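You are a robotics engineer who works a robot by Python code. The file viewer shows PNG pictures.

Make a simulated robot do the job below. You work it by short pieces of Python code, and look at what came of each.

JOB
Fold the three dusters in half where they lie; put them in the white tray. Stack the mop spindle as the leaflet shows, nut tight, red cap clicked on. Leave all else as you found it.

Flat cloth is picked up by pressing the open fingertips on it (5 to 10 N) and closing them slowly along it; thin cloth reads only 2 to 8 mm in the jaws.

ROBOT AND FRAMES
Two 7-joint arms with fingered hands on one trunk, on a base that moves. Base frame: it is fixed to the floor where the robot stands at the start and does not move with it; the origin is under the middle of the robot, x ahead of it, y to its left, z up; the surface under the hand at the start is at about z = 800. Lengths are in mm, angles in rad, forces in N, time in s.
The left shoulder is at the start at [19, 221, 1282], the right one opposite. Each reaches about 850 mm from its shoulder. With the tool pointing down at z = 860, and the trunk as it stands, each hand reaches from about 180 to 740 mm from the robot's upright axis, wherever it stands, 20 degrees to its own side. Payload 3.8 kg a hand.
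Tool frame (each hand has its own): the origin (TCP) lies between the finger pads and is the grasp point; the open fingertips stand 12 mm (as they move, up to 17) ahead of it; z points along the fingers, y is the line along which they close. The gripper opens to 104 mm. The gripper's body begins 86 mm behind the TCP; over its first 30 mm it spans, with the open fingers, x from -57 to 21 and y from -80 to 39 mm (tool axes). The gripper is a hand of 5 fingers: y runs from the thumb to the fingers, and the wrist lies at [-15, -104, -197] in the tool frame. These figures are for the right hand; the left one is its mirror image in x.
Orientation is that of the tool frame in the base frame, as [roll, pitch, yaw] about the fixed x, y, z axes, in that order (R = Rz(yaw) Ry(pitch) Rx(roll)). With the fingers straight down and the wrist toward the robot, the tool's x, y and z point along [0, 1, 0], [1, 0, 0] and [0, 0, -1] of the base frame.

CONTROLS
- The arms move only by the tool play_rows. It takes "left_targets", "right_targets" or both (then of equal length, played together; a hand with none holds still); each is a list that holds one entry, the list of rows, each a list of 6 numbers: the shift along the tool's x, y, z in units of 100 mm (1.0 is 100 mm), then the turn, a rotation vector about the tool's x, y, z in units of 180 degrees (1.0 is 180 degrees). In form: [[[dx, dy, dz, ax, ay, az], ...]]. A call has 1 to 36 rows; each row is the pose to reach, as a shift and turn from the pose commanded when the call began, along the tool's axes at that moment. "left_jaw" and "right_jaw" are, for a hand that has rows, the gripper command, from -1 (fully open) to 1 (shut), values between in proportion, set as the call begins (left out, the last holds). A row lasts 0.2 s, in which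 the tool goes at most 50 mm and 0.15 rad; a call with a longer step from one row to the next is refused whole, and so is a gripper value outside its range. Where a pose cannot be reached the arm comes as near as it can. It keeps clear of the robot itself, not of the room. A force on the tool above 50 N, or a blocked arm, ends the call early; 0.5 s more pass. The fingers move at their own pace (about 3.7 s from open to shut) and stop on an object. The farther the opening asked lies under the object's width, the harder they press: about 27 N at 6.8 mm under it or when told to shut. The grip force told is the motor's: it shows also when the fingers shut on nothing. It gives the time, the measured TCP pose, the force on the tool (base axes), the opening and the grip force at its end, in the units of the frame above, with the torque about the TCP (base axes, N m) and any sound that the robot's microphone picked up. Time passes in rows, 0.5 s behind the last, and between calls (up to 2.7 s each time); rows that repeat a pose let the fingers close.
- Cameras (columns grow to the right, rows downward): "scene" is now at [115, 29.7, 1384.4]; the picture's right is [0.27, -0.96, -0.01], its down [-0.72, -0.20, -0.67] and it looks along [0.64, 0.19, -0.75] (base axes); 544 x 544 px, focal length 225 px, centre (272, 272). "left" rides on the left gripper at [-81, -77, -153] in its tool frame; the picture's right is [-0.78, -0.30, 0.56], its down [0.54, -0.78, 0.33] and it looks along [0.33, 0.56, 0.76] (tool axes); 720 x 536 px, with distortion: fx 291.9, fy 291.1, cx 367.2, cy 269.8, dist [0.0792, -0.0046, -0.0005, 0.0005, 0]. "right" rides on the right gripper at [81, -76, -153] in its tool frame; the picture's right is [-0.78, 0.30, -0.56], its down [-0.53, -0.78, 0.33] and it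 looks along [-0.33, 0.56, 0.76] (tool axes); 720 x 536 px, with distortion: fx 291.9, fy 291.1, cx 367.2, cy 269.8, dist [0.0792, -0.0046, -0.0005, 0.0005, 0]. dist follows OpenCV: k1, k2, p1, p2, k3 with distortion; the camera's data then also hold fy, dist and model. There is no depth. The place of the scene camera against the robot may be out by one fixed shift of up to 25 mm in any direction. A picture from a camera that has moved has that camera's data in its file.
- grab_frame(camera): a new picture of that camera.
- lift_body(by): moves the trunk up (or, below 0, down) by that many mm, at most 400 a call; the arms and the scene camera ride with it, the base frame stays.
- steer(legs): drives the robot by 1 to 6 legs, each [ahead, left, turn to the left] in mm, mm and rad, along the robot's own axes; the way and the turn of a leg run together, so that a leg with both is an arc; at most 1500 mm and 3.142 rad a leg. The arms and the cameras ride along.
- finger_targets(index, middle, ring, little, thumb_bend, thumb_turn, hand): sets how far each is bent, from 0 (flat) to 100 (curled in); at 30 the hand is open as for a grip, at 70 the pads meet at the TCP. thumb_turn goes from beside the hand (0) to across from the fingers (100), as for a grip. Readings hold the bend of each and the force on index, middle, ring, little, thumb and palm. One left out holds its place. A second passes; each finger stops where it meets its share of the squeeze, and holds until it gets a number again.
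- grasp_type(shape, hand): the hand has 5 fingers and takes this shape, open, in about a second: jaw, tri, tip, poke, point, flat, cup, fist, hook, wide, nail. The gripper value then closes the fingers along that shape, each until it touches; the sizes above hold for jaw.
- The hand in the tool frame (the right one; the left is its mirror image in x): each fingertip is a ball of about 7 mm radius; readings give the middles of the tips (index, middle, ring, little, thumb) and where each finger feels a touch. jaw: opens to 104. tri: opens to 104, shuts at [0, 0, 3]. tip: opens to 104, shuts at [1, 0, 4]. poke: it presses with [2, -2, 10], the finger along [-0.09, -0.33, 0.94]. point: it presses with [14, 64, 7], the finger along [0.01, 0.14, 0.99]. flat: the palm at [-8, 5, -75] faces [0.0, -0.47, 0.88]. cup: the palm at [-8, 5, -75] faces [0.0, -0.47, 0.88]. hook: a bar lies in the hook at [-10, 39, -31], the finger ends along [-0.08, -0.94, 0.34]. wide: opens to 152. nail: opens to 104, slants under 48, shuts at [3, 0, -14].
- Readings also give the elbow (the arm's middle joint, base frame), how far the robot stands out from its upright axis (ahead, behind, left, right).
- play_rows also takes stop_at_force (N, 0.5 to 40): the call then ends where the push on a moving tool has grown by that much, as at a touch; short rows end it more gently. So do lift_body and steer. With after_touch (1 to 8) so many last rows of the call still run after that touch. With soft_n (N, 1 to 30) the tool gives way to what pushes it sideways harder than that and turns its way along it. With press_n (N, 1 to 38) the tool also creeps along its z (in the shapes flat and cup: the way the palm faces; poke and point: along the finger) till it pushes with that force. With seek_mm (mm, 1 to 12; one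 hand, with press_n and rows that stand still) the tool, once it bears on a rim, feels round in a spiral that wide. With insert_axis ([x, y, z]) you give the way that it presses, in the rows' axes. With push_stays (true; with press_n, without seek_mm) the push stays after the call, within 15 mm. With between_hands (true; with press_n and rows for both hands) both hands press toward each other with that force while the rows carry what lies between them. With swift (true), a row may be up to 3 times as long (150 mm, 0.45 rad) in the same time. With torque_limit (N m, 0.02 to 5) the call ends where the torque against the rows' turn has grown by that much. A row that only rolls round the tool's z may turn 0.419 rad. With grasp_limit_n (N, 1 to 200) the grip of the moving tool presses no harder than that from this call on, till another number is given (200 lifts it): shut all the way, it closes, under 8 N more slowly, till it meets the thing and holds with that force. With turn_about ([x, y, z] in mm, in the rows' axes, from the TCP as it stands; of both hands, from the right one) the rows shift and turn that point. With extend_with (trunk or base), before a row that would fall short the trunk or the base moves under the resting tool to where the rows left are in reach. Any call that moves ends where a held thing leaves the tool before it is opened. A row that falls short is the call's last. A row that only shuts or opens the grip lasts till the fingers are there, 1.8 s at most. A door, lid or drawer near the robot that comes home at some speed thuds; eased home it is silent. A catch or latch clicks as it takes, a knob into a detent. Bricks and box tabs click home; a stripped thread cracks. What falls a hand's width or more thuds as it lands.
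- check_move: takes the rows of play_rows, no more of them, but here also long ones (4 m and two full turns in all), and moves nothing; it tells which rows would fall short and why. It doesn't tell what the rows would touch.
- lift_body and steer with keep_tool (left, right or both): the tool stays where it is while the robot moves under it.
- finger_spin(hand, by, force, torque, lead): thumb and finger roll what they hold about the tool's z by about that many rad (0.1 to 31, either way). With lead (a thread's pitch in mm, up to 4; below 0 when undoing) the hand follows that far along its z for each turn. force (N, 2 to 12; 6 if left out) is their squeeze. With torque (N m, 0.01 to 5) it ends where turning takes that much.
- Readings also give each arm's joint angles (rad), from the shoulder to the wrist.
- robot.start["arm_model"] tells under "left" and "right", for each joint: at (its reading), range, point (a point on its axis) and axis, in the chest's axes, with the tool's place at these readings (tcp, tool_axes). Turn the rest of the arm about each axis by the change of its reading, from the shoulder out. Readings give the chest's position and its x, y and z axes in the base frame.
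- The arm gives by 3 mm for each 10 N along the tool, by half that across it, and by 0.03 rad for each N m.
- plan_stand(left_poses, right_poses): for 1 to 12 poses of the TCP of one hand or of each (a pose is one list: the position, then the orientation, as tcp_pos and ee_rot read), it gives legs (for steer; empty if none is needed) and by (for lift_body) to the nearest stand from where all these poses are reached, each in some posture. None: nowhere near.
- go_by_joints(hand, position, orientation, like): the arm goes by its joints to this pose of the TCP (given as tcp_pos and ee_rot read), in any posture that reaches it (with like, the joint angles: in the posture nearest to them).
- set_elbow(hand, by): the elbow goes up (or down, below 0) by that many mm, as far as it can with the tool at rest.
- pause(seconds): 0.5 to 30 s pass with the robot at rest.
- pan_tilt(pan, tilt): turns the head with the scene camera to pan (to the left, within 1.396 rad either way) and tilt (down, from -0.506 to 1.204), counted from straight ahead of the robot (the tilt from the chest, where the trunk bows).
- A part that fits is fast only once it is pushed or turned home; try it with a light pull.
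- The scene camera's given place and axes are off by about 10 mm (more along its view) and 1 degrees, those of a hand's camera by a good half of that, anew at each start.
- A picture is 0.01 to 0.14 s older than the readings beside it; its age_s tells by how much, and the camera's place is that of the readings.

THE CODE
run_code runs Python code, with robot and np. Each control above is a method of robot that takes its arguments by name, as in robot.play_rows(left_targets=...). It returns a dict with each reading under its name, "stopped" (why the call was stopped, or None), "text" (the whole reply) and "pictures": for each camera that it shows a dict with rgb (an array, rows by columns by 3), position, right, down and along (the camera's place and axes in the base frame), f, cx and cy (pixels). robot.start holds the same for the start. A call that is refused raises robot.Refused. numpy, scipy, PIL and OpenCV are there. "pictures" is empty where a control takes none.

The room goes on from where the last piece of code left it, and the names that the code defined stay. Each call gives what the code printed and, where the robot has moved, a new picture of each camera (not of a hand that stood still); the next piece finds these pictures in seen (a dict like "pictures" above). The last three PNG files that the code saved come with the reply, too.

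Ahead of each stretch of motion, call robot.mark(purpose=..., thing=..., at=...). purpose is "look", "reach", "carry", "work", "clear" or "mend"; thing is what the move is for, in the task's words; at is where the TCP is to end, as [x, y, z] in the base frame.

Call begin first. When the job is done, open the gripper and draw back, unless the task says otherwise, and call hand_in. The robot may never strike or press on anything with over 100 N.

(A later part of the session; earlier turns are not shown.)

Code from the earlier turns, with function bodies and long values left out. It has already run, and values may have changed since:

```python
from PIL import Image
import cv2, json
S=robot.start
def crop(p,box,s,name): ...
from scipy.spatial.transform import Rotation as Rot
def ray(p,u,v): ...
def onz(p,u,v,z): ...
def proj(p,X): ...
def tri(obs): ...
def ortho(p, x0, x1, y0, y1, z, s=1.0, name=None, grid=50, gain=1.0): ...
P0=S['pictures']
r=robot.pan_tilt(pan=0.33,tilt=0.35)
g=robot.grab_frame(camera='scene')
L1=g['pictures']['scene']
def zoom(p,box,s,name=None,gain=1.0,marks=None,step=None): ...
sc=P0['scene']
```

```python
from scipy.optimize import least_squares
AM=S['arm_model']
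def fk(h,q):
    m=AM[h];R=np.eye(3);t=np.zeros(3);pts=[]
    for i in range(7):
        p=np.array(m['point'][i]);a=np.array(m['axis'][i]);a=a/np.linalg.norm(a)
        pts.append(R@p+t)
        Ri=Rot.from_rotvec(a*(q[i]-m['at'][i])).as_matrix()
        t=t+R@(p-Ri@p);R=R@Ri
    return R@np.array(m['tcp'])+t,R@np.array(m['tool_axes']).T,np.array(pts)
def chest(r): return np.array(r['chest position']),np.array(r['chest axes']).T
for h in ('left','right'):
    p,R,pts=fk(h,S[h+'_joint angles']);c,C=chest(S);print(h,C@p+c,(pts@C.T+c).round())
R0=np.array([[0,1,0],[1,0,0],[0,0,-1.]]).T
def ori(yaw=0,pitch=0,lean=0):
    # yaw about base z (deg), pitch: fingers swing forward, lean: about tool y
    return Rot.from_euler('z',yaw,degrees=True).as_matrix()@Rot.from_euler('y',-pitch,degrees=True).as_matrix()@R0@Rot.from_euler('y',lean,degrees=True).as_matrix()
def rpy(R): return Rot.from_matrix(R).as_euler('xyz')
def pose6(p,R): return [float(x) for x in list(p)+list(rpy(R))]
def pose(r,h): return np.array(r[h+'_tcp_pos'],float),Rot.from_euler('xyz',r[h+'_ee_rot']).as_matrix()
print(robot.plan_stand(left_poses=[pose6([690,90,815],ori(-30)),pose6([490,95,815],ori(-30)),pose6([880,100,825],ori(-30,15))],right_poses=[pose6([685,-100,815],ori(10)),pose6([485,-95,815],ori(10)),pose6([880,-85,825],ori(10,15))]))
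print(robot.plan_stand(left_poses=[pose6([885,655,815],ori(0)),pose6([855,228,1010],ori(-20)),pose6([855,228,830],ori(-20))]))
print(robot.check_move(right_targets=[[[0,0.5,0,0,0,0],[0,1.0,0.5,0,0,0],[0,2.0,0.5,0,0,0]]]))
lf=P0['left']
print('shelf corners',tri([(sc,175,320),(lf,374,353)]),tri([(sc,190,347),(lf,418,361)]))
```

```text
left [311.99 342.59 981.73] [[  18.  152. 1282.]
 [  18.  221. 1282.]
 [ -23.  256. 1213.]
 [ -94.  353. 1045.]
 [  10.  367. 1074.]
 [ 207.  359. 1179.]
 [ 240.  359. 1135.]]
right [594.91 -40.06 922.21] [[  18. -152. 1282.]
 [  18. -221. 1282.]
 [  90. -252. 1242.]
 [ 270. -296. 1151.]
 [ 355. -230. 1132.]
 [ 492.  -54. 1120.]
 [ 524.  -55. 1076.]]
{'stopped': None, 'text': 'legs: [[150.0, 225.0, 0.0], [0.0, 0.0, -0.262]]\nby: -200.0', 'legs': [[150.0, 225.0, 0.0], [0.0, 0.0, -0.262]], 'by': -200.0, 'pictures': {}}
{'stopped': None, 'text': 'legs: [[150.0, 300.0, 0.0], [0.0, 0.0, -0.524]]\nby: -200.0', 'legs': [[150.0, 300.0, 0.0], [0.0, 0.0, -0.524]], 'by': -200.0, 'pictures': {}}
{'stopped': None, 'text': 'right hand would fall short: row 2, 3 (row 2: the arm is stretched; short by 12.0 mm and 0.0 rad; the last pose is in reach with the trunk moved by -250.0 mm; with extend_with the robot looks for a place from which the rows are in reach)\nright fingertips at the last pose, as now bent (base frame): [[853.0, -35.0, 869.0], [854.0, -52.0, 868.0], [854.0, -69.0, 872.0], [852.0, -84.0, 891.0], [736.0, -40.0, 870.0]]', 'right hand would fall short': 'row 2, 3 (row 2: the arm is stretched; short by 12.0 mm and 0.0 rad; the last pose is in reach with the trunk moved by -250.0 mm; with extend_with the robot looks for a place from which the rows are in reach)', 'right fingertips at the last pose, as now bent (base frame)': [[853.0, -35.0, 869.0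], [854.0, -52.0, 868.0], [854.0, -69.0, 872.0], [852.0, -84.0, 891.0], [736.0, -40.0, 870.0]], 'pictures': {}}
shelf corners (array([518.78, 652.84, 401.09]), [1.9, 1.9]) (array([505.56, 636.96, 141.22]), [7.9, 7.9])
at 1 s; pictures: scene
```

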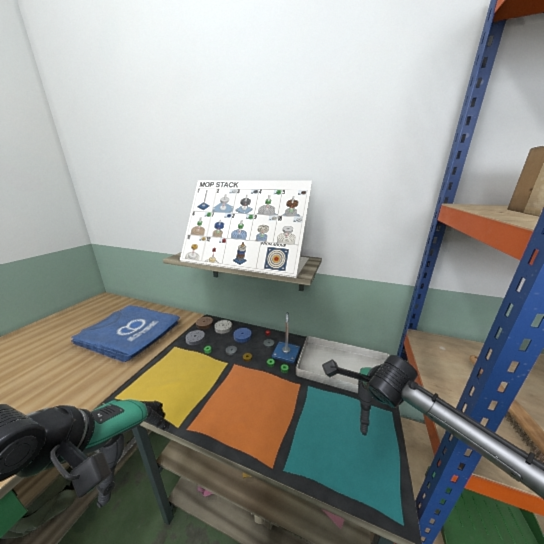

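```python
def ik(h,p,R,c,C,q0,w=0.3):
    rg=np.array(AM[h]['range']);pl=C.T@(np.array(p)-c);Rl=C.T@R
    q0=np.clip(q0,rg[:,0]+.02,rg[:,1]-.02)
    def f(q):
        pp,RR,_=fk(h,q)
        return np.r_[pp-pl,200*Rot.from_matrix(RR@Rl.T).as_rotvec(),w*(q-q0)]
    s=least_squares(f,q0,bounds=(rg[:,0]+.01,rg[:,1]-.01))
    pp,RR,pts=fk(h,s.x)
    return s.x,np.linalg.norm(s.fun[:6]),pts@C.T+c
def stand(bx,by,hd,dz):
    C=Rot.from_euler('z',hd).as_matrix();return np.array([bx,by,1283+dz])+C@[-21,0,0],C
QN={'left':np.array([0.5,0.4,0.6,1.7,0.,-1.0,0.]),'right':np.array([0.5,0.4,-0.6,1.7,0.,-1.0,0.])}
def test(st,items):
    c,C=stand(*st);print('stand',st)
    for h,p,R in items:
        q,e,pts=ik(h,p,R,c,C,QN[h]);print(' ',h,p,'err %.1f'%e,q,'el',pts[3].round(),'wr',pts[5].round())
teal=[('left',[690,90,815],ori(-35)),('left',[490,95,815],ori(-35,20)),('left',[880,100,825],ori(-35,15)),('right',[685,-100,815],ori(0)),('right',[485,-95,815],ori(0,20)),('right',[880,-85,825],ori(0,15))]
test((150,200,-0.2,-120),teal)
test((200,200,-0.2,-150),teal)
yel=[('left',[700,650,815],ori(-5)),('left',[495,650,815],ori(-5,20)),('right',[695,450,815],ori(35)),('right',[490,455,815],ori(35,20))]
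test((180,300,0.2,-150),yel)
test((180,300,0.0,-150),yel)
def cornersz(p,pts,z=801): return np.array([onz(p,u,v,z) for u,v in pts]).round()
print('teal R',cornersz(P0['right'],[(211,167),(395,297)]))
print('teal L',cornersz(lf,[(468,50),(573,141)]))
print('or L',cornersz(lf,[(453.7,65),(336.5,170),(373.5,275),(550,160)]))
print('sc',cornersz(sc,[(296.5,256),(369,271.5),(364,339),(275.5,314),(290,255),(227,241),(191.5,291.5),(266.5,313),(221,240),(165,228),(183.5,290)]))
```

```text
stand (150, 200, -0.2, -120)
  left [690, 90, 815] err 0.0 [ 0.42 -0.24 -0.25  1.49 -0.04 -1.31 -0.13] el [335. 310. 917.] wr [ 613.  162. 1012.]
  left [490, 95, 815] err 0.0 [-0.32  0.08 -0.65  2.23 -0.33 -0.95  0.22] el [144. 433. 879.] wr [363. 202. 965.]
  left [880, 100, 825] err 0.0 [ 1.04 -0.23  0.27  0.47  0.07 -0.65 -0.54] el [ 456.  302. 1042.] wr [764. 199. 988.]
  right [685, -100, 815] err 0.0 [ 0.5   0.35 -0.34  1.53  0.41 -1.25  0.12] el [ 262. -140.  933.] wr [ 581. -115. 1012.]
  right [485, -95, 815] err 0.0 [-0.53  0.44  0.06  2.36  0.33 -0.79  0.1 ] el [  -7. -121.  921.] wr [ 319. -110.  965.]
  right [880, -85, 825] err 9.2 [ 1.19 -0.04 -0.31  0.19  0.45 -0.45 -0.22] el [ 404.  -57. 1080.] wr [717. -97. 987.]
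stand (200, 200, -0.2, -150)
  left [690, 90, 815] err 0.0 [ 0.32 -0.19 -0.36  1.73 -0.04 -1.45 -0.03] el [364. 326. 872.] wr [ 613.  162. 1012.]
  left [490, 95, 815] err 0.0 [-0.39  0.14 -0.8   2.38 -0.49 -1.04  0.32] el [177. 451. 855.] wr [363. 202. 965.]
  left [880, 100, 825] err 0.0 [ 0.73 -0.24  0.01  1.07  0.11 -0.94 -0.37] el [455. 304. 941.] wr [764. 199. 989.]
  right [685, -100, 815] err 0.0 [ 0.38  0.42 -0.28  1.79  0.43 -1.38  0.17] el [ 276. -155.  893.] wr [ 581. -115. 1012.]
  right [485, -95, 815] err 11.9 [-0.72  0.35  0.22  2.5   0.51 -0.8  -0.08] el [ -0. -95. 909.] wr [ 325. -120.  956.]
  right [880, -85, 825] err 0.0 [ 0.85  0.15 -0.39  0.96  0.36 -0.83  0.04] el [400. -98. 962.] wr [ 728. -100.  988.]
stand (180, 300, 0.2, -150)
  left [700, 650, 815] err 0.0 [ 0.48  0.09  0.09  1.56  0.28 -1.44 -0.35] el [306. 582. 889.] wr [ 597.  674. 1012.]
  left [495, 650, 815] err 0.0 [-0.49  0.22  0.39  2.36  0.78 -1.02 -0.43] el [ 34. 573. 871.] wr [331. 679. 965.]
  right [695, 450, 815] err 0.0 [ 0.57 -0.03 -0.6   1.52  0.16 -1.37  0.24] el [412. 146. 901.] wr [ 618.  378. 1012.]
  right [490, 455, 815] err 0.0 [-0.07  0.15 -0.95  2.21 -0.47 -1.18  0.54] el [244.  67. 840.] wr [363. 348. 965.]
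stand (180, 300, 0.0, -150)
  left [700, 650, 815] err 0.0 [ 0.3   0.23  0.27  1.75  0.36 -1.48 -0.29] el [309. 597. 872.] wr [ 597.  674. 1012.]
  left [495, 650, 815] err 0.0 [-0.6  -0.04  0.67  2.46  0.88 -1.06 -0.6 ] el [ 52. 528. 879.] wr [331. 679. 965.]
  right [695, 450, 815] err 0.0 [ 0.65 -0.22 -0.69  1.31  0.17 -1.29  0.16] el [387. 161. 923.] wr [ 618.  378. 1012.]
  right [490, 455, 815] err 0.0 [-0.    0.08 -1.04  2.12 -0.37 -1.14  0.44] el [213.  82. 840.] wr [363. 348. 965.]
teal R [[ 715.  114.  801.]
 [ 707. -128.  801.]]
teal L [[720. 114. 801.]
 [466. 122. 801.]]
or L [[717. 140. 801.]
 [719. 392. 801.]
 [466. 401. 801.]
 [462. 149. 801.]]
sc [[ 714.  111.  801.]
 [ 706. -146.  801.]
 [ 445. -133.  801.]
 [ 455.  121.  801.]
 [ 713.  136.  801.]
 [ 724.  395.  801.]
 [ 462.  405.  801.]
 [ 451.  148.  801.]
 [ 723.  420.  801.]
 [ 732.  682.  801.]
 [ 460.  433.  801.]]
at 1 s; pictures: none, as the robot has not moved
```

```python
ST={'r':S}
def brief(r,hands=('left','right')):
    ST['r']=r
    print('t',r['time'],'stopped:',r['stopped'],'| base',r['robot x, y, heading'],'chest',r['chest position'])
    for h in hands:
        print(' ',h,r[h+'_tcp_pos'],r[h+'_ee_rot'],'F',r[h+'_wrist_force'],'T',r[h+'_ft_torque'],'gap',r[h+'_finger_gap'],'grip',r[h+'_finger_force'],'ff',r[h+'_finger forces'],'el',r[h+'_elbow'])
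    for k,v in r.items():
        if k not in S and k not in ('pictures',): print('  *',k,':',v)
    return r
def drive(x,y,hd,**kw):
    bx,by,bh=ST['r']['robot x, y, heading'];th=hd-bh
    d=Rot.from_euler('z',-(bh+th/2)).as_matrix()[:2,:2]@np.array([x-bx,y-by])
    d=d/np.sinc(th/2/np.pi)
    return brief(robot.steer(legs=[[float(d[0]),float(d[1]),float(th)]],**kw))
def grab(c): return robot.grab_frame(camera=c)['pictures'][c]
robot.mark(purpose='reach',thing='teal duster',at=[595,-39,923])
r=drive(170,190,-0.2,keep_tool='right')
r=brief(robot.pan_tilt(pan=0.15,tilt=0.85))
print(r['stands out'],r['right_joint angles'],r['left_joint angles'])
```

```text
t 7.2 stopped: None | base [171.0, 189.5, -0.2] chest [152.8, 195.9, 1283.3]
  left [548.0, 465.1, 981.4] [3.138, 0.005, 1.363] F [0.1, -0.2, 0.0] T [0.02, 0.02, 0.0] gap 103.7 grip 0.0 ff [0.1, 0.0, 0.0, 0.0, 0.1, 0.1] el [153.0, 557.0, 1044.9]
  right [597.4, -36.2, 922.6] [-3.138, -0.002, 1.564] F [-0.2, 0.0, 0.0] T [0.03, -0.01, -0.01] gap 103.7 grip 0.0 ff [0.0, 0.1, 0.1, 0.0, 0.0, 0.0] el [258.1, -275.1, 1167.9]
t 8.5 stopped: None | base [171.0, 189.5, -0.2] chest [153.2, 196.4, 1283.3]
  left [548.2, 465.6, 981.1] [3.14, 0.005, 1.363] F [0.2, 0.0, -0.1] T [-0.01, 0.03, -0.01] gap 103.7 grip 0.1 ff [0.1, 0.0, 0.1, 0.1, 0.1, 0.1] el [153.0, 557.0, 1044.9]
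  right [597.7, -35.7, 922.6] [-3.138, -0.002, 1.564] F [0.1, -0.2, -0.1] T [0.04, 0.01, 0.01] gap 103.7 grip 0.0 ff [0.1, 0.0, 0.0, 0.0, 0.1, 0.0] el [258.1, -275.1, 1167.9]
[540.0, 360.0, 420.0, 510.0] [0.932, 0.944, -1.314, 2.014, 0.564, -1.075, 1.014] [-0.51, 0.415, 0.541, 2.492, 0.672, -1.408, 0.033]
at 8 s; pictures: scene, right, left
```

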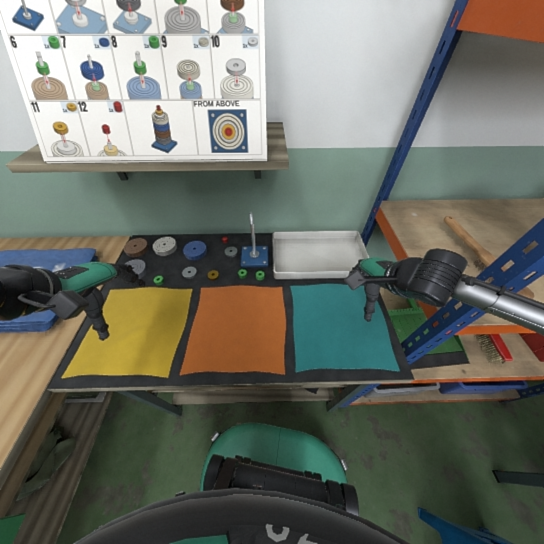

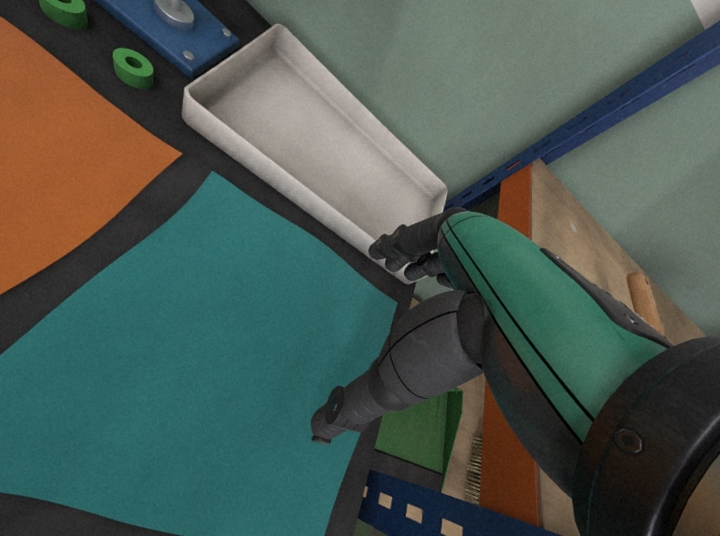

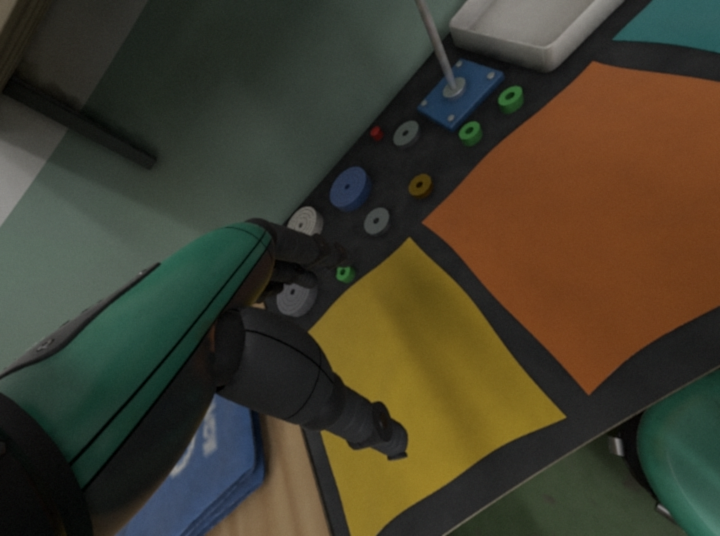

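```python
P1=dict(seen)
s1=P1['scene']
zoom(s1,(0,0,300,190),4,'a.png')
ortho(s1,400,1000,-250,750,800,1.2,'b.png')
ortho(P1['left'],400,1000,-50,750,800,1.5,'c.png',gain=1.7)
print('shelf front right top',tri([(sc,303,141),(s1,288,163)]),'front left',tri([(sc,127,123),(s1,9,165)]))
print('leaflet br',tri([(sc,287,137),(s1,267,161)]),'leaflet bl',tri([(sc,147,122),(s1,45,163)]))
print('rod top',tri([(sc,277.5,187.5),(s1,252,213)]))
print('bracket',tri([(sc,195,149),(P0['left'],152,96),(P1['left'],154,162)]))
# post: intersect vertical planes
def vplane(p,u,v):
    o,r=ray(p,u,v);return o[:2],r[:2]/np.linalg.norm(r[:2])
def vint(a,b):
    t=np.linalg.solve(np.array([a[1],-b[1]]).T,b[0]-a[0]);return a[0]+t[0]*a[1]
print('post left edge',vint(vplane(sc,470,198),vplane(s1,480,268)),'right edge',vint(vplane(sc,544,182),vplane(s1,544,252)))
print([vplane(sc,470,198),vplane(s1,480,268),vplane(P0['right'],370,468),vplane(P0['right'],358,512)])
print(vint(vplane(sc,470,198),vplane(P0['right'],370,468)),vint(vplane(s1,480,268),vplane(P0['right'],370,468)))
```

```text
shelf front right top (array([ 743.89,  130.01, 1175.11]), [2.5, 2.5]) front left (array([ 746.26,  665.46, 1182.12]), [1.2, 1.2])
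leaflet br (array([ 741.17,  171.91, 1181.63]), [2.8, 2.8]) leaflet bl (array([ 709.89,  561.77, 1200.24]), [2.8, 2.8])
rod top (array([824.51, 216.23, 998.86]), [0.2, 0.2])
bracket (array([1015.4 ,  629.47, 1014.76]), [5.6, 1.3, 5.8])
post left edge [ 526.45 -188.62] right edge [ 520.12 -258.37]
[(array([115. ,  29.7]), array([ 0.88, -0.47])), (array([289.7, 184.7]), array([ 0.54, -0.84])), (array([520.6,  41.3]), array([ 0.05, -1.  ])), (array([520.6,  41.3]), array([-0.11, -0.99]))]
[ 533.18 -192.19] [ 533.6  -199.89]
at 8 s; pictures: a.png, b.png, c.png
```

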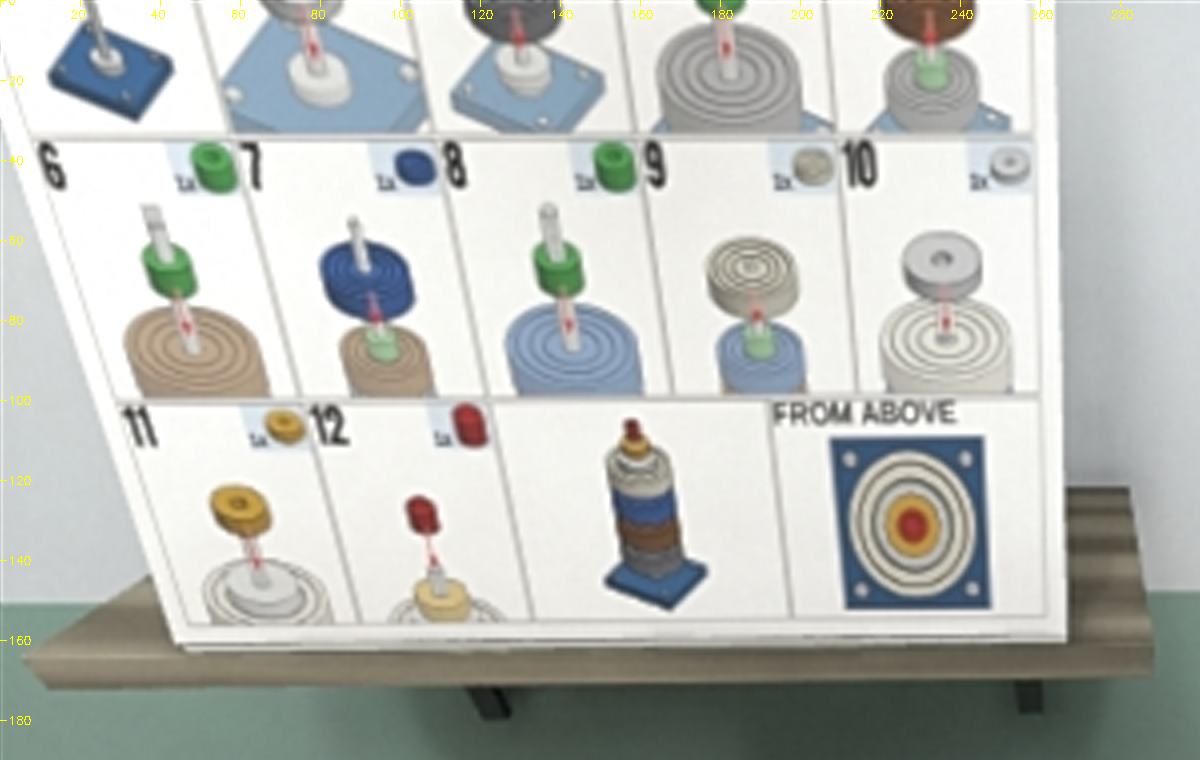

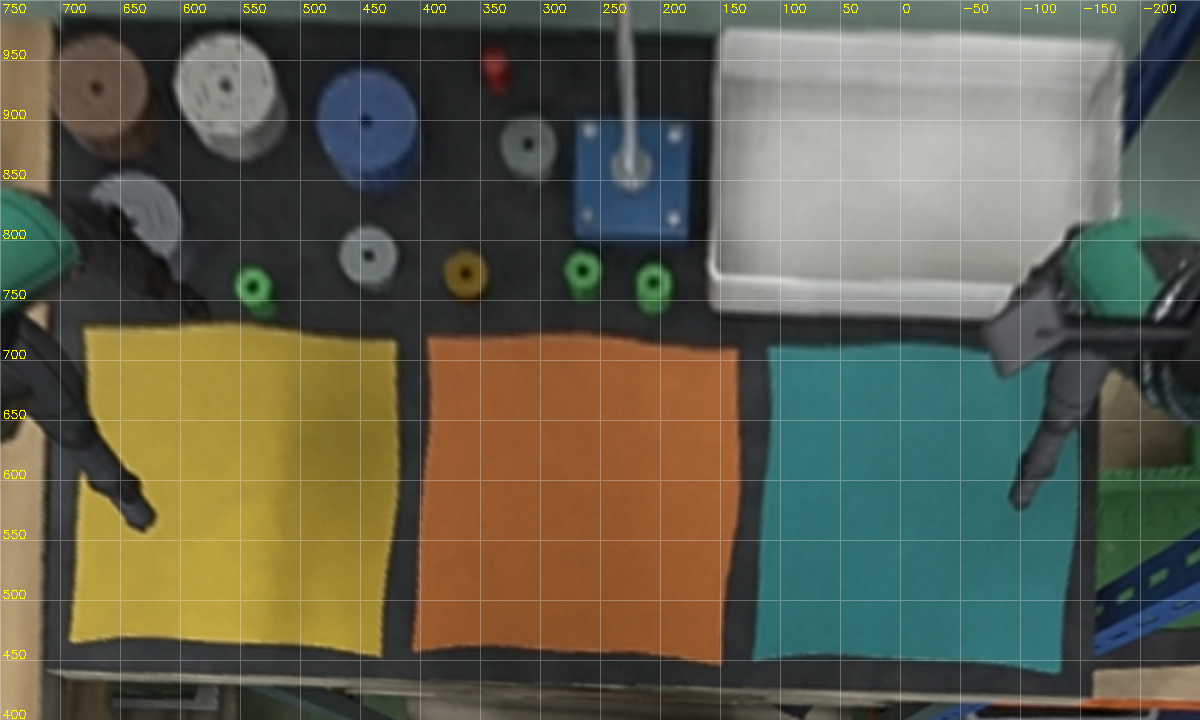

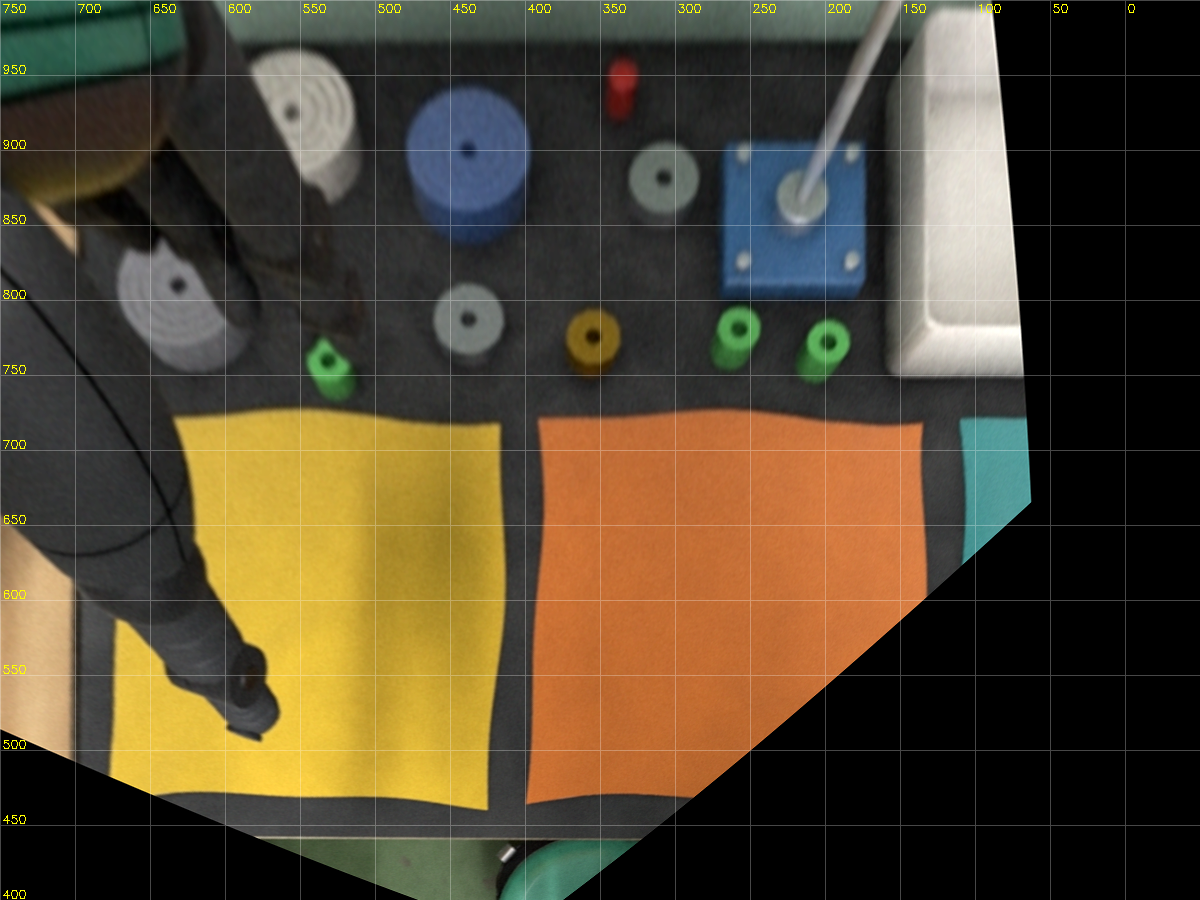

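```python
a=zoom(P0['left'],(0,0,170,150),4,None,2.0); b=zoom(P1['left'],(0,0,170,150),4,None,2.5)
Image.fromarray(np.hstack([a,b])).save('a.png')
zoom(s1,(110,200,380,300),5,'b.png',1.2)
zoom(P1['left'],(260,0,580,320),4,'c.png',1.8)
```

```text
at 8 s; pictures: a.png, b.png, c.png
```

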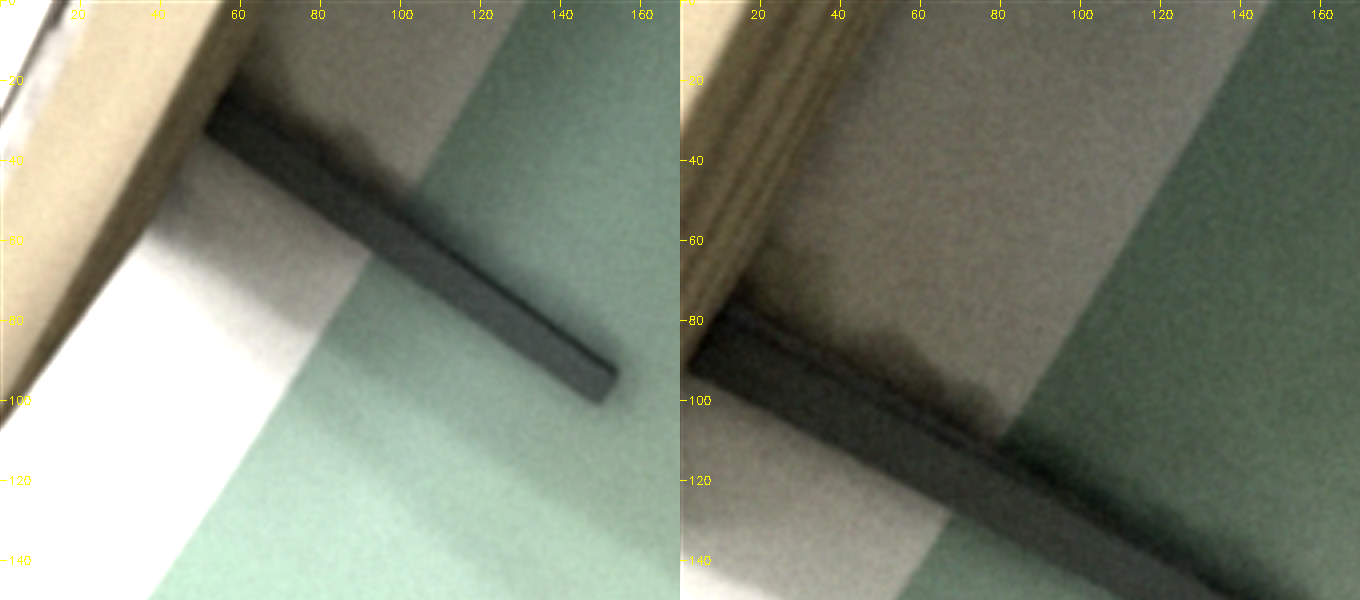

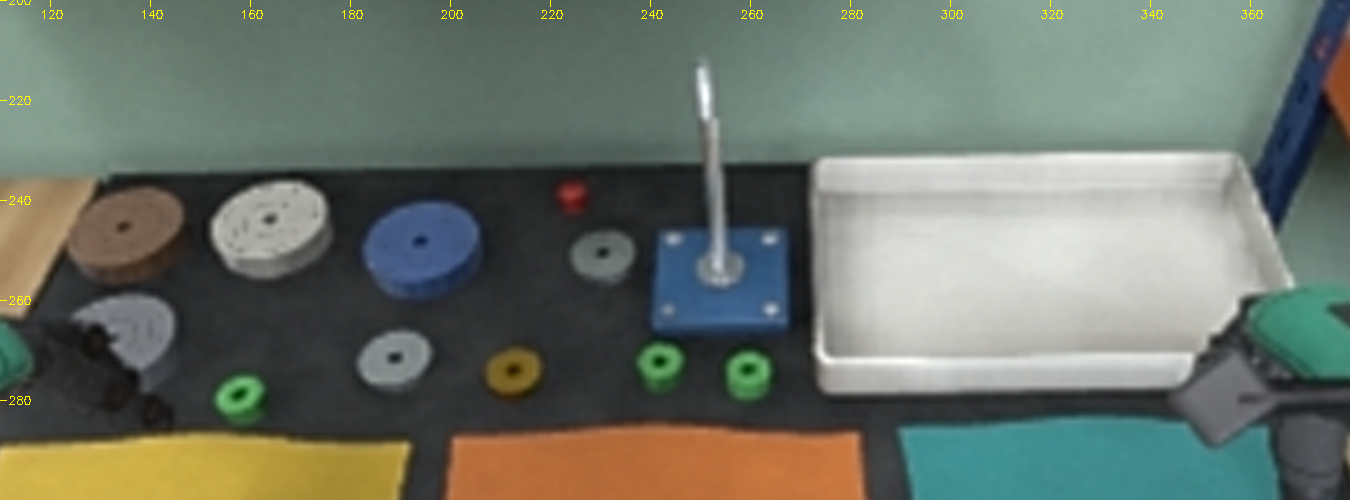

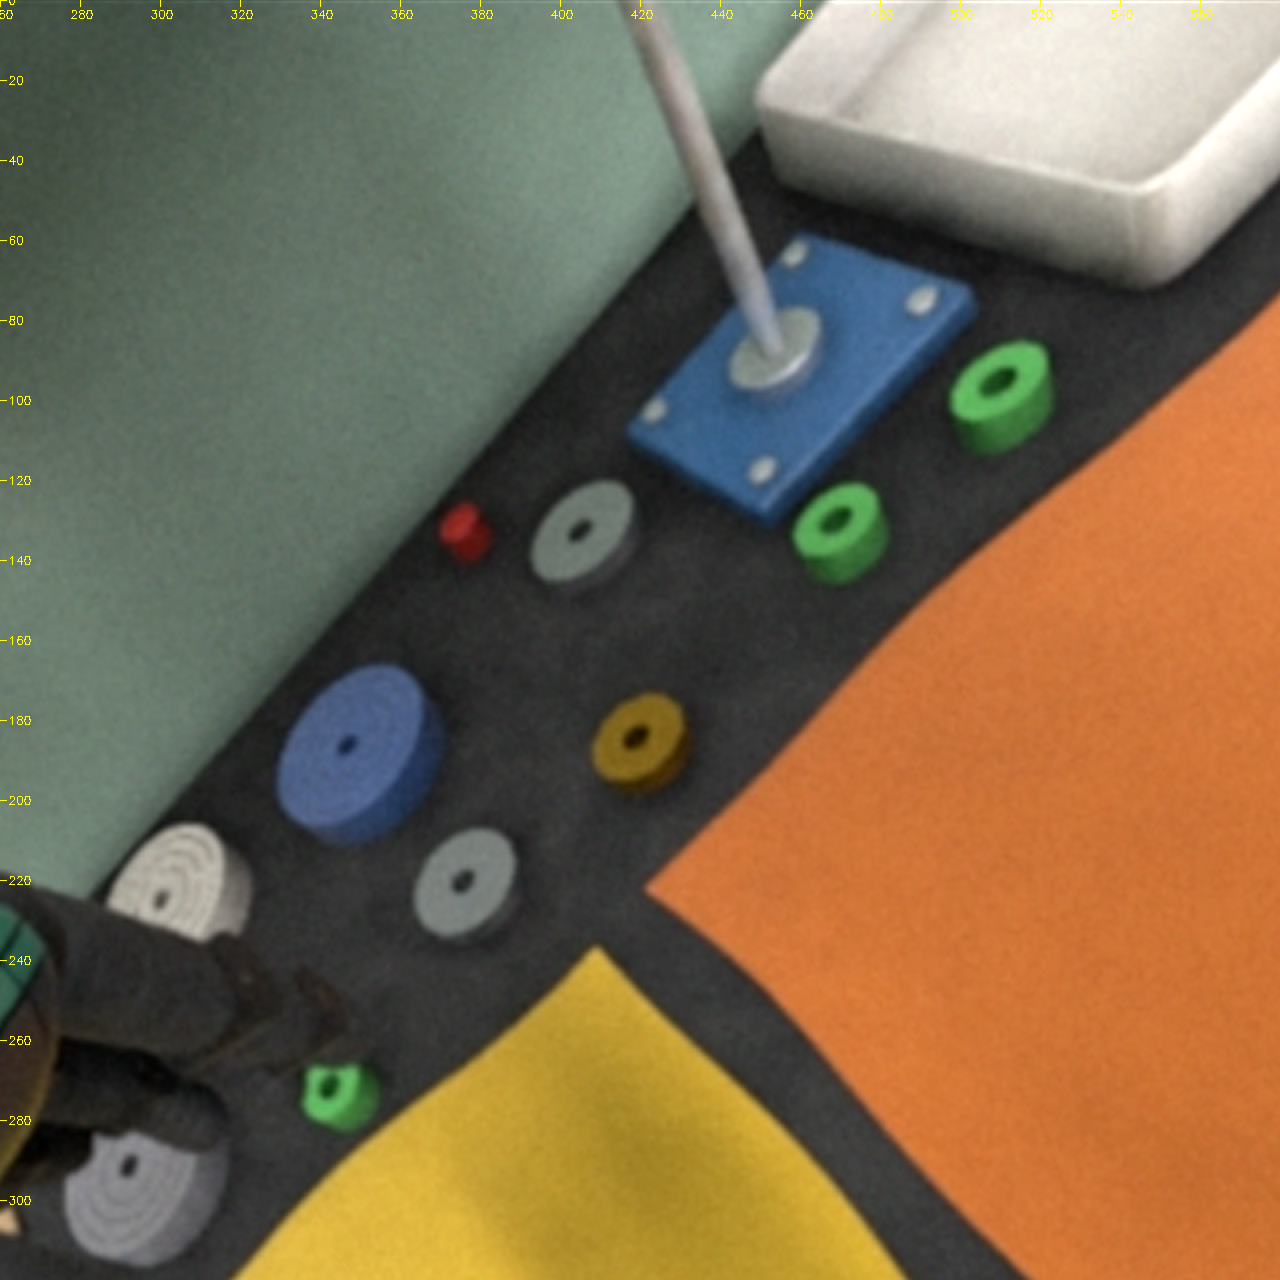

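```python
def xz(p,u,v):
    o,r=ray(p,u,v);d=r[[0,2]];return o[[0,2]],d/np.linalg.norm(d)
def inter2(L):
    A=np.zeros((2,2));b=np.zeros(2)
    for o,d in L: M=np.eye(2)-np.outer(d,d);A+=M;b+=M@o
    X=np.linalg.solve(A,b);return X,[round(float(np.linalg.norm((np.eye(2)-np.outer(d,d))@(X-o))),1) for o,d in L]
print('front lower edge',inter2([xz(P0['left'],56,0),xz(P0['left'],3,100),xz(P1['left'],15,0),xz(P1['left'],0,30),xz(s1,288,169),xz(s1,12,172),xz(sc,303,146),xz(sc,129,128)]))
print('front upper edge',inter2([xz(P0['left'],27,0),xz(P0['left'],0,52),xz(s1,288,161),xz(s1,6,165),xz(sc,303,141),xz(sc,127,123)]))
print('rear lower edge',inter2([xz(P0['left'],66,0),xz(P0['left'],40,52),xz(P1['left'],53,0),xz(P1['left'],18,65)]))
```

```text
front lower edge (array([ 773.99, 1153.65]), [1.4, 3.2, 1.4, 1.1, 7.1, 2.0, 1.6, 5.4])
front upper edge (array([ 775.34, 1167.76]), [0.6, 0.5, 4.9, 1.8, 0.5, 4.6])
rear lower edge (array([ 908.83, 1149.02]), [1.1, 0.8, 0.2, 0.5])
at 8 s; pictures: none, as the robot has not moved
```

```python
from scipy.interpolate import CubicSpline, PchipInterpolator
CMD={}
def cur(h):
    return CMD[h] if h in CMD else pose(ST['r'],h)
def path_fn(p0,R0_,wps):
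    P=np.array([p0]+[np.array(w[0],float) for w in wps]);Rs=[R0_]+[w[1] for w in wps]
    rv=np.array([Rot.from_matrix(R0_.T@R).as_rotvec() for R in Rs])
    d=np.linalg.norm(np.diff(P,axis=0),axis=1)+200*np.linalg.norm(np.diff(rv,axis=0),axis=1)+1e-3
    s=np.r_[0,np.cumsum(d)];s/=s[-1]
    fp=PchipInterpolator(s,P);fr=PchipInterpolator(s,rv)
    return fp,fr
def mkrows(wl,step=35,astep=0.11,n=None,ease=True,hold=0):
    F={h:path_fn(*cur(h),w) for h,w in wl.items()}
    def gen(n):
        t=np.arange(1,n+1)/n
        if ease and n>=4: t=0.55*t+0.45*(3*t*t-2*t**3)
        out={};ok=True
        for h,(fp,fr) in F.items():
            p0,R=cur(h);P=(fp(t)-p0)@R;V=fr(t)
            dp=np.linalg.norm(np.diff(np.vstack([np.zeros(3),P]),axis=0),axis=1).max()
            RR=Rot.from_rotvec(np.vstack([np.zeros(3),V]));da=(RR[:-1].inv()*RR[1:]).magnitude().max()
            ok&=dp<=step and da<=astep
            rows=np.hstack([P/100,V/np.pi]).tolist();out[h]=rows+[rows[-1]]*hold
        return out,ok
    if n: return gen(n)[0]
    for k in range(1,37-hold):
        o,ok=gen(k)
        if ok: return o
    return o
def rows_poses(h,rows):
    p0,R=cur(h);return [(p0+R@(np.array(x[:3])*100),R@Rot.from_rotvec(np.array(x[3:])*np.pi).as_matrix()) for x in rows]
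def predict(h,rows,q=None):
    r=ST['r'];c,C=chest(r);q=np.array(r[h+'_joint angles'] if q is None else q);out=[]
    for p,R in rows_poses(h,rows):
        q,e,pts=ik(h,p,R,c,C,q,w=1.0);out.append((q,e,pts))
    return out
def post_clear(pts):
    seg=np.vstack([np.linspace(pts[3],pts[5],30),np.linspace(pts[5],pts[6],5)])
    dx=np.maximum(0,np.maximum(485-seg[:,0],seg[:,0]-540));dy=np.maximum(0,np.maximum(-260-seg[:,1],seg[:,1]+188))
    return np.hypot(dx,dy).min()
def check(wl,**kw):
    rows=mkrows(wl,**kw)
    t=robot.check_move(**{h+'_targets':[v] for h,v in rows.items()})['text'];print(len(list(rows.values())[0]),'rows;',t)
    for h in rows:
        o=predict(h,rows[h]);print(' ',h,'maxerr %.1f'%max(x[1] for x in o),'q',o[-1][0],'elbow',o[-1][2][3].round(),'post %.0f'%min(post_clear(x[2]) for x in o))
def J(g): return float(np.clip(1-2*g/104.,-1,1))
def move(wl,jaw=None,step=35,astep=0.11,n=None,ease=True,hold=0,quiet=False,**kw):
    rows=mkrows(wl,step,astep,n,ease,hold)
    a={h+'_targets':[v] for h,v in rows.items()}
    if jaw is not None:
        for h in rows:
            g=jaw[h] if isinstance(jaw,dict) else jaw
            if g is not None: a[h+'_jaw']=J(g)
    r=robot.play_rows(**a,**kw)
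    for h,w in wl.items():
        tgt=(np.array(w[-1][0],float),w[-1][1]);m=pose(r,h)
        if r['stopped'] is None and 'press_n' not in kw and 'soft_n' not in kw and np.linalg.norm(m[0]-tgt[0])<3: pass
        CMD.pop(h,None)
    if quiet: ST['r']=r
    else: brief(r,tuple(wl))
    return r
print('tray rim',tri([(P0['left'],428,48),(P1['left'],546,47),(P0['right'],183,85),(P1['right'],186,89)]),tri([(P0['left'],388,13),(P1['left'],449,25),(P0['right'],276,19)]))
c,C=chest(ST['r'])
qr,e,pts=ik('right',[672,-105,865],ori(3),c,C,np.array([0.5,0.3,-0.4,1.6,0.3,-1.1,0.1]));print(qr,e,pts[3],post_clear(pts))
q0=np.array(ST['r']['right_joint angles'])
for t in np.linspace(0,1,6):
    p,R,pts=fk('right',q0+t*(qr-q0));pts=pts@C.T+c;print((C@p+c).round(),pts[3].round(),pts[5].round(),round(post_clear(pts)))
check({'left':[([640,250,940],ori(-20)),([682,88,865],ori(-27))]})
```

```text
tray rim (array([747.36, 160.51, 835.5 ]), [2.6, 2.6, 1.1, 0.7]) (array([928.78, 161.46, 833.32]), [0.5, 2.8, 2.4])
[ 0.36  0.38 -0.34  1.55  0.42 -1.1   0.06] 0.00013941777649883983 [ 241.37 -148.46 1031.38] 56.5539728269669
[598. -36. 923.] [ 258. -275. 1168.] [ 494.  -50. 1121.] 94
[637. -27. 937.] [ 268. -254. 1139.] [ 522.  -45. 1129.] 87
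[667. -31. 944.] [ 271. -231. 1109.] [ 546.  -51. 1131.] 81
[685. -48. 937.] [ 267. -206. 1081.] [ 563.  -68. 1123.] 76
[688. -74. 911.] [ 257. -178. 1055.] [ 572.  -94. 1101.] 69
[ 672. -105.  865.] [ 241. -148. 1031.] [ 568. -126. 1062.] 57
15 rows; every row is in reach
left fingertips at the last pose, as now bent (base frame): [[731.0, 56.0, 863.0], [740.0, 71.0, 862.0], [749.0, 86.0, 866.0], [753.0, 100.0, 885.0], [630.0, 115.0, 864.0]]
  left maxerr 0.0 q [ 0.38  0.01 -0.54  1.51  0.01 -1.18  0.3 ] elbow [ 355.  368. 1016.] post 333
at 8 s; pictures: scene
```

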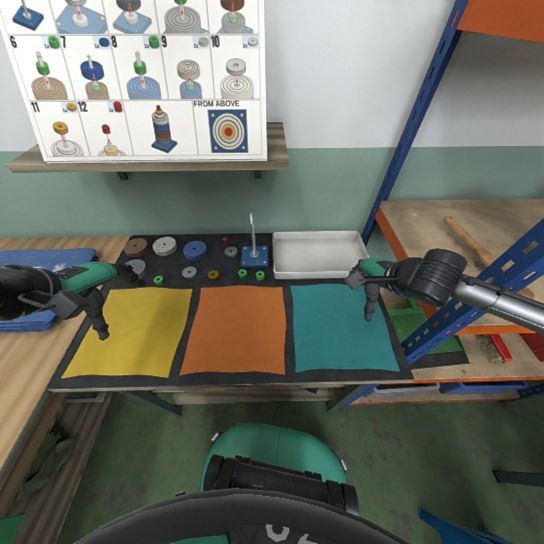

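```python
robot.mark(purpose='reach',thing='teal duster',at=[672,-103,814])
qr,e,pts=ik('right',[665,-100,885],ori(0),c,C,np.array([0.45,0.25,-0.3,1.6,0.3,-1.1,0.1]));print(qr,pts[3])
r=brief(robot.go_by_joints(hand='right',position=[665,-100,885],orientation=[float(x) for x in rpy(ori(0))],like=[float(x) for x in qr]),('right',))
print(r['right_joint angles'])
wl={'left':[([640,250,935],ori(-22)),([680,90,858],ori(-28))],'right':[([670,-103,858],ori(0))]}
check(wl)
```

```text
[ 0.32  0.32 -0.27  1.64  0.34 -1.19  0.1 ] [ 237.04 -133.34 1023.16]
t 10.8 stopped: None | base [171.0, 189.5, -0.2] chest [153.3, 196.4, 1283.6]
  right [664.8, -100.1, 884.0] [-3.138, -0.002, 1.571] F [0.0, -0.3, 0.3] T [0.04, 0.03, 0.02] gap 103.7 grip 0.1 ff [0.0, 0.0, 0.0, 0.1, 0.0, 0.0] el [237.0, -134.1, 1022.9]
[0.325, 0.325, -0.274, 1.639, 0.339, -1.192, 0.096]
15 rows; every row is in reach
left fingertips at the last pose, as now bent (base frame): [[729.0, 57.0, 856.0], [738.0, 72.0, 855.0], [747.0, 86.0, 859.0], [751.0, 101.0, 878.0], [628.0, 117.0, 857.0]]
right fingertips at the last pose, as now bent (base frame): [[728.0, -97.0, 856.0], [729.0, -114.0, 855.0], [729.0, -131.0, 859.0], [727.0, -146.0, 878.0], [611.0, -103.0, 857.0]]
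  left maxerr 0.0 q [ 0.36  0.01 -0.53  1.5   0.01 -1.16  0.28] elbow [ 351.  370. 1015.] post 335
  right maxerr 0.0 q [ 0.32  0.31 -0.29  1.56  0.33 -1.11  0.08] elbow [ 238. -130. 1022.] post 67
at 11 s; pictures: scene, right
```

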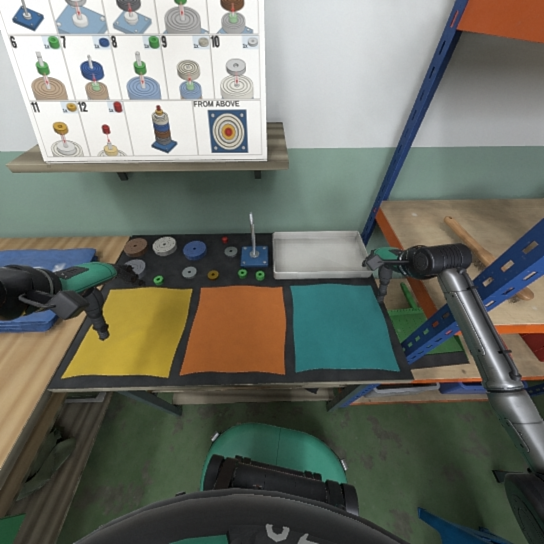

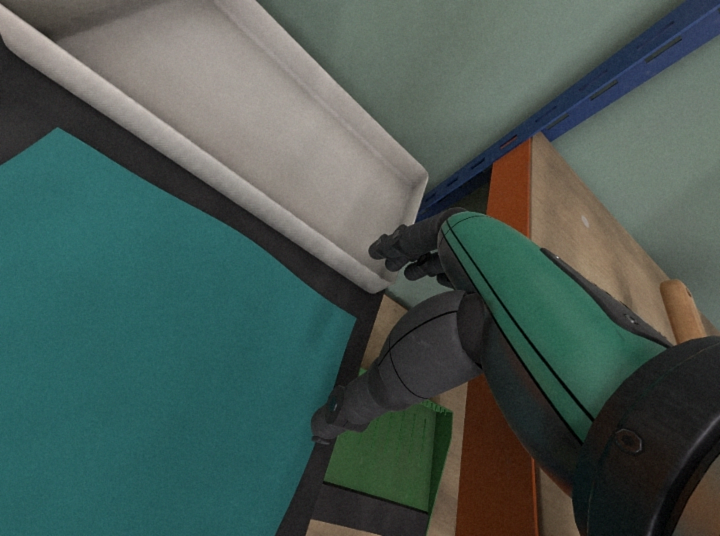

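```python
P2=dict(seen)
r=move(wl,jaw=46)
print(r['left_fingertips'],r['right_fingertips'],r['left_joint angles'],r['right_joint angles'])
pl=grab('left');pr=grab('right')
a=ortho(pl,560,800,-160,200,800,2,gain=1.6);b=ortho(pr,560,800,-160,200,800,2,gain=1.6)
Image.fromarray(np.vstack([a,b])).save('a.png')
```

```text
t 14.4 stopped: None | base [171.0, 189.5, -0.2] chest [152.8, 196.6, 1283.6]
  left [680.1, 89.9, 858.4] [-3.14, 0.004, 1.084] F [0.1, 0.4, 0.2] T [-0.03, 0.03, -0.02] gap 46.8 grip 0.1 ff [0.1, 0.1, 0.0, 0.0, 0.1, 0.0] el [391.9, 410.2, 1033.8]
  right [670.4, -102.5, 858.8] [3.136, -0.002, 1.571] F [-0.1, 0.0, 0.1] T [0.02, -0.01, 0.02] gap 45.8 grip 0.1 ff [0.1, 0.0, 0.0, 0.1, 0.0, 0.0] el [236.9, -130.1, 1022.0]
  * left joints allow a turn about the tool's z of : [1.745, -1.222]
  * right joints allow a turn about the tool's z of : [2.269, -1.745]
[[-5.4, 30.8, 3.6], [11.1, 30.4, 4.0], [27.8, 30.6, 0.4], [42.9, 32.8, -12.0], [-0.1, -31.5, 3.6]] [[5.4, 29.6, 4.3], [-10.9, 30.4, 4.5], [-26.6, 30.7, 0.4], [-42.3, 32.1, -12.1], [0.0, -30.6, 3.2]] [0.503, 0.194, -0.77, 1.503, 0.169, -1.141, 0.499] [0.321, 0.312, -0.284, 1.56, 0.332, -1.107, 0.079]
at 14 s; pictures: scene, right, left, a.png
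```

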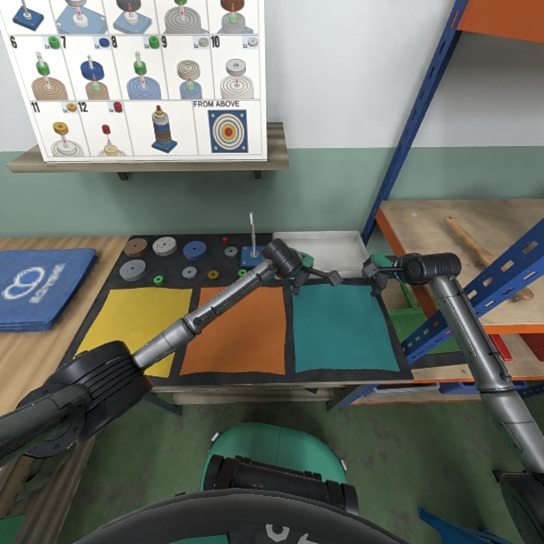

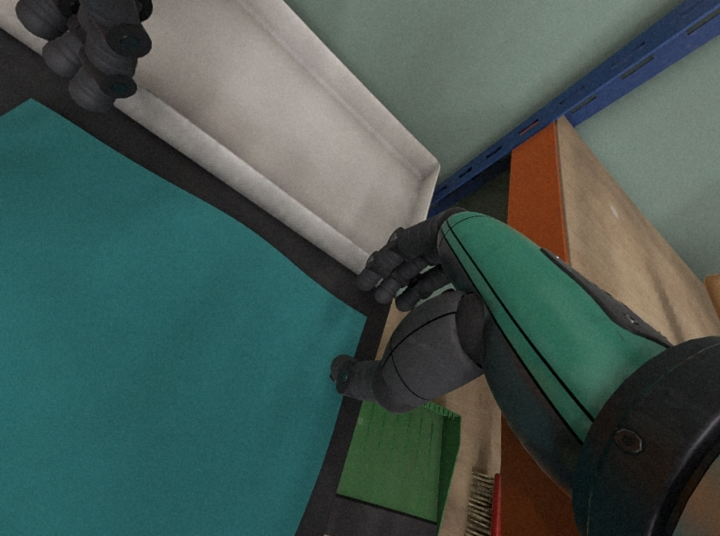

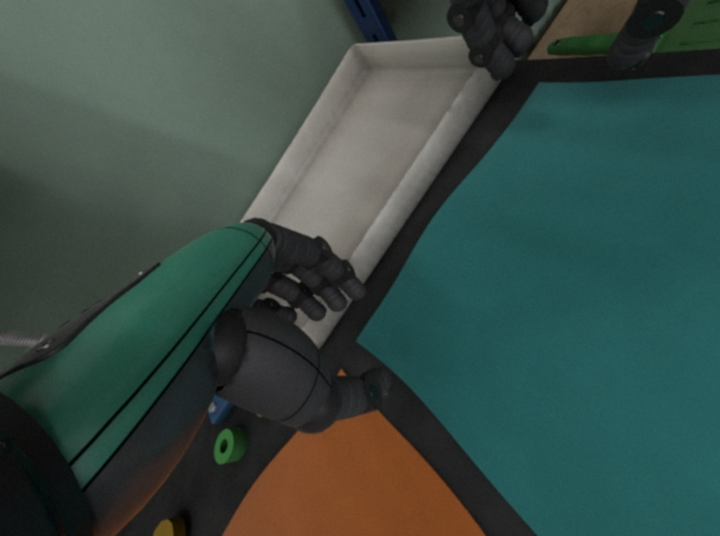

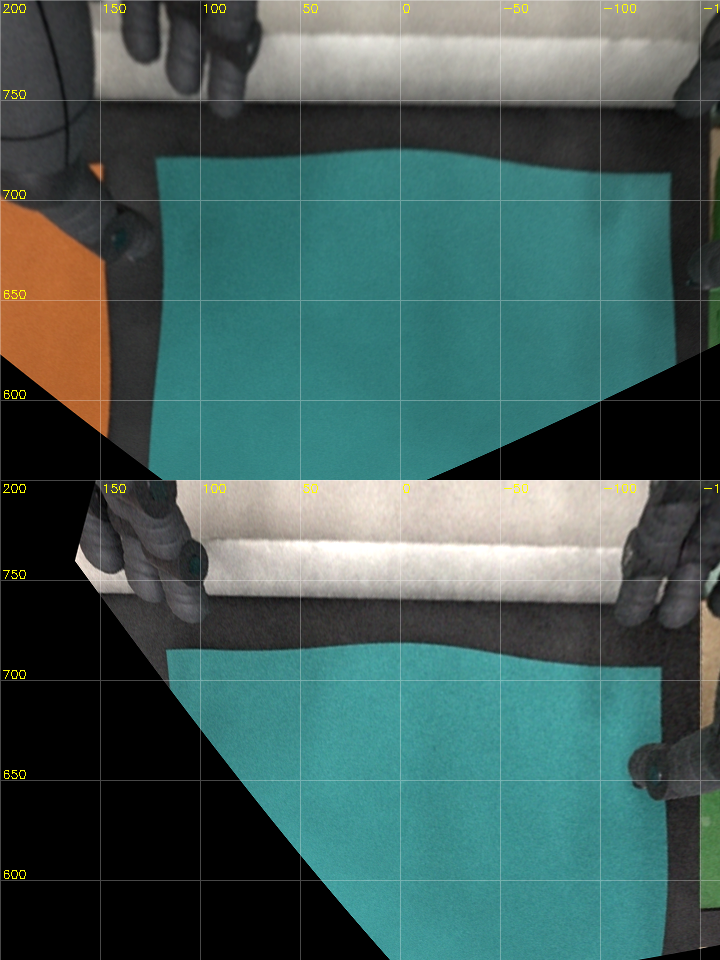

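```python
def still(hands,n,jaw=None,**kw):
    a={h+'_targets':[[[0,0,0,0,0,0]]*n] for h in hands}
    if jaw is not None:
        for h in hands: a[h+'_jaw']=J(jaw)
    return brief(robot.play_rows(**a,**kw),hands)
B=('left','right')
r=move({'left':[([680,90,821],ori(-28))],'right':[([670,-103,818],ori(0))]},step=14)
r=still(B,7,press_n=7)
```

```text
t 15.4 stopped: None | base [171.0, 189.5, -0.2] chest [153.0, 196.1, 1282.4]
  left [680.7, 89.6, 821.4] [3.136, -0.002, 1.084] F [0.0, 0.1, 0.1] T [-0.01, 0.0, 0.0] gap 46.8 grip 0.2 ff [0.1, 0.0, 0.1, 0.0, 0.1, 0.0] el [395.0, 414.1, 1034.1]
  right [670.2, -103.7, 817.6] [-3.138, 0.007, 1.571] F [0.1, -0.1, 0.5] T [0.01, 0.04, 0.01] gap 45.8 grip 0.1 ff [0.1, 0.1, 0.0, 0.1, 0.0, 0.0] el [237.1, -124.2, 1019.2]
  * left joints allow a turn about the tool's z of : [1.571, -1.222]
  * right joints allow a turn about the tool's z of : [2.094, -1.396]
t 17.3 stopped: None | base [171.0, 189.5, -0.2] chest [151.7, 197.0, 1282.4]
  left [680.6, 89.5, 814.1] [3.128, -0.003, 1.084] F [-0.2, 1.1, 7.2] T [-0.01, -0.1, 0.01] gap 46.5 grip 0.1 ff [0.0, 0.1, 0.0, 0.1, 0.0, 0.0] el [392.9, 412.0, 1033.0]
  right [670.2, -103.9, 810.9] [-3.141, 0.007, 1.569] F [0.3, -0.8, 7.3] T [0.01, 0.12, -0.01] gap 45.2 grip 0.0 ff [0.1, 0.1, 0.1, 0.1, 0.0, 0.0] el [238.1, -122.8, 1018.1]
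  * left_mean force : [0.06, 0.7, 4.42]
  * right_mean force : [0.15, -0.45, 4.14]
  * left joints allow a turn about the tool's z of : [1.571, -1.222]
  * right joints allow a turn about the tool's z of : [1.92, -1.396]
at 17 s; pictures: scene, right, left
```

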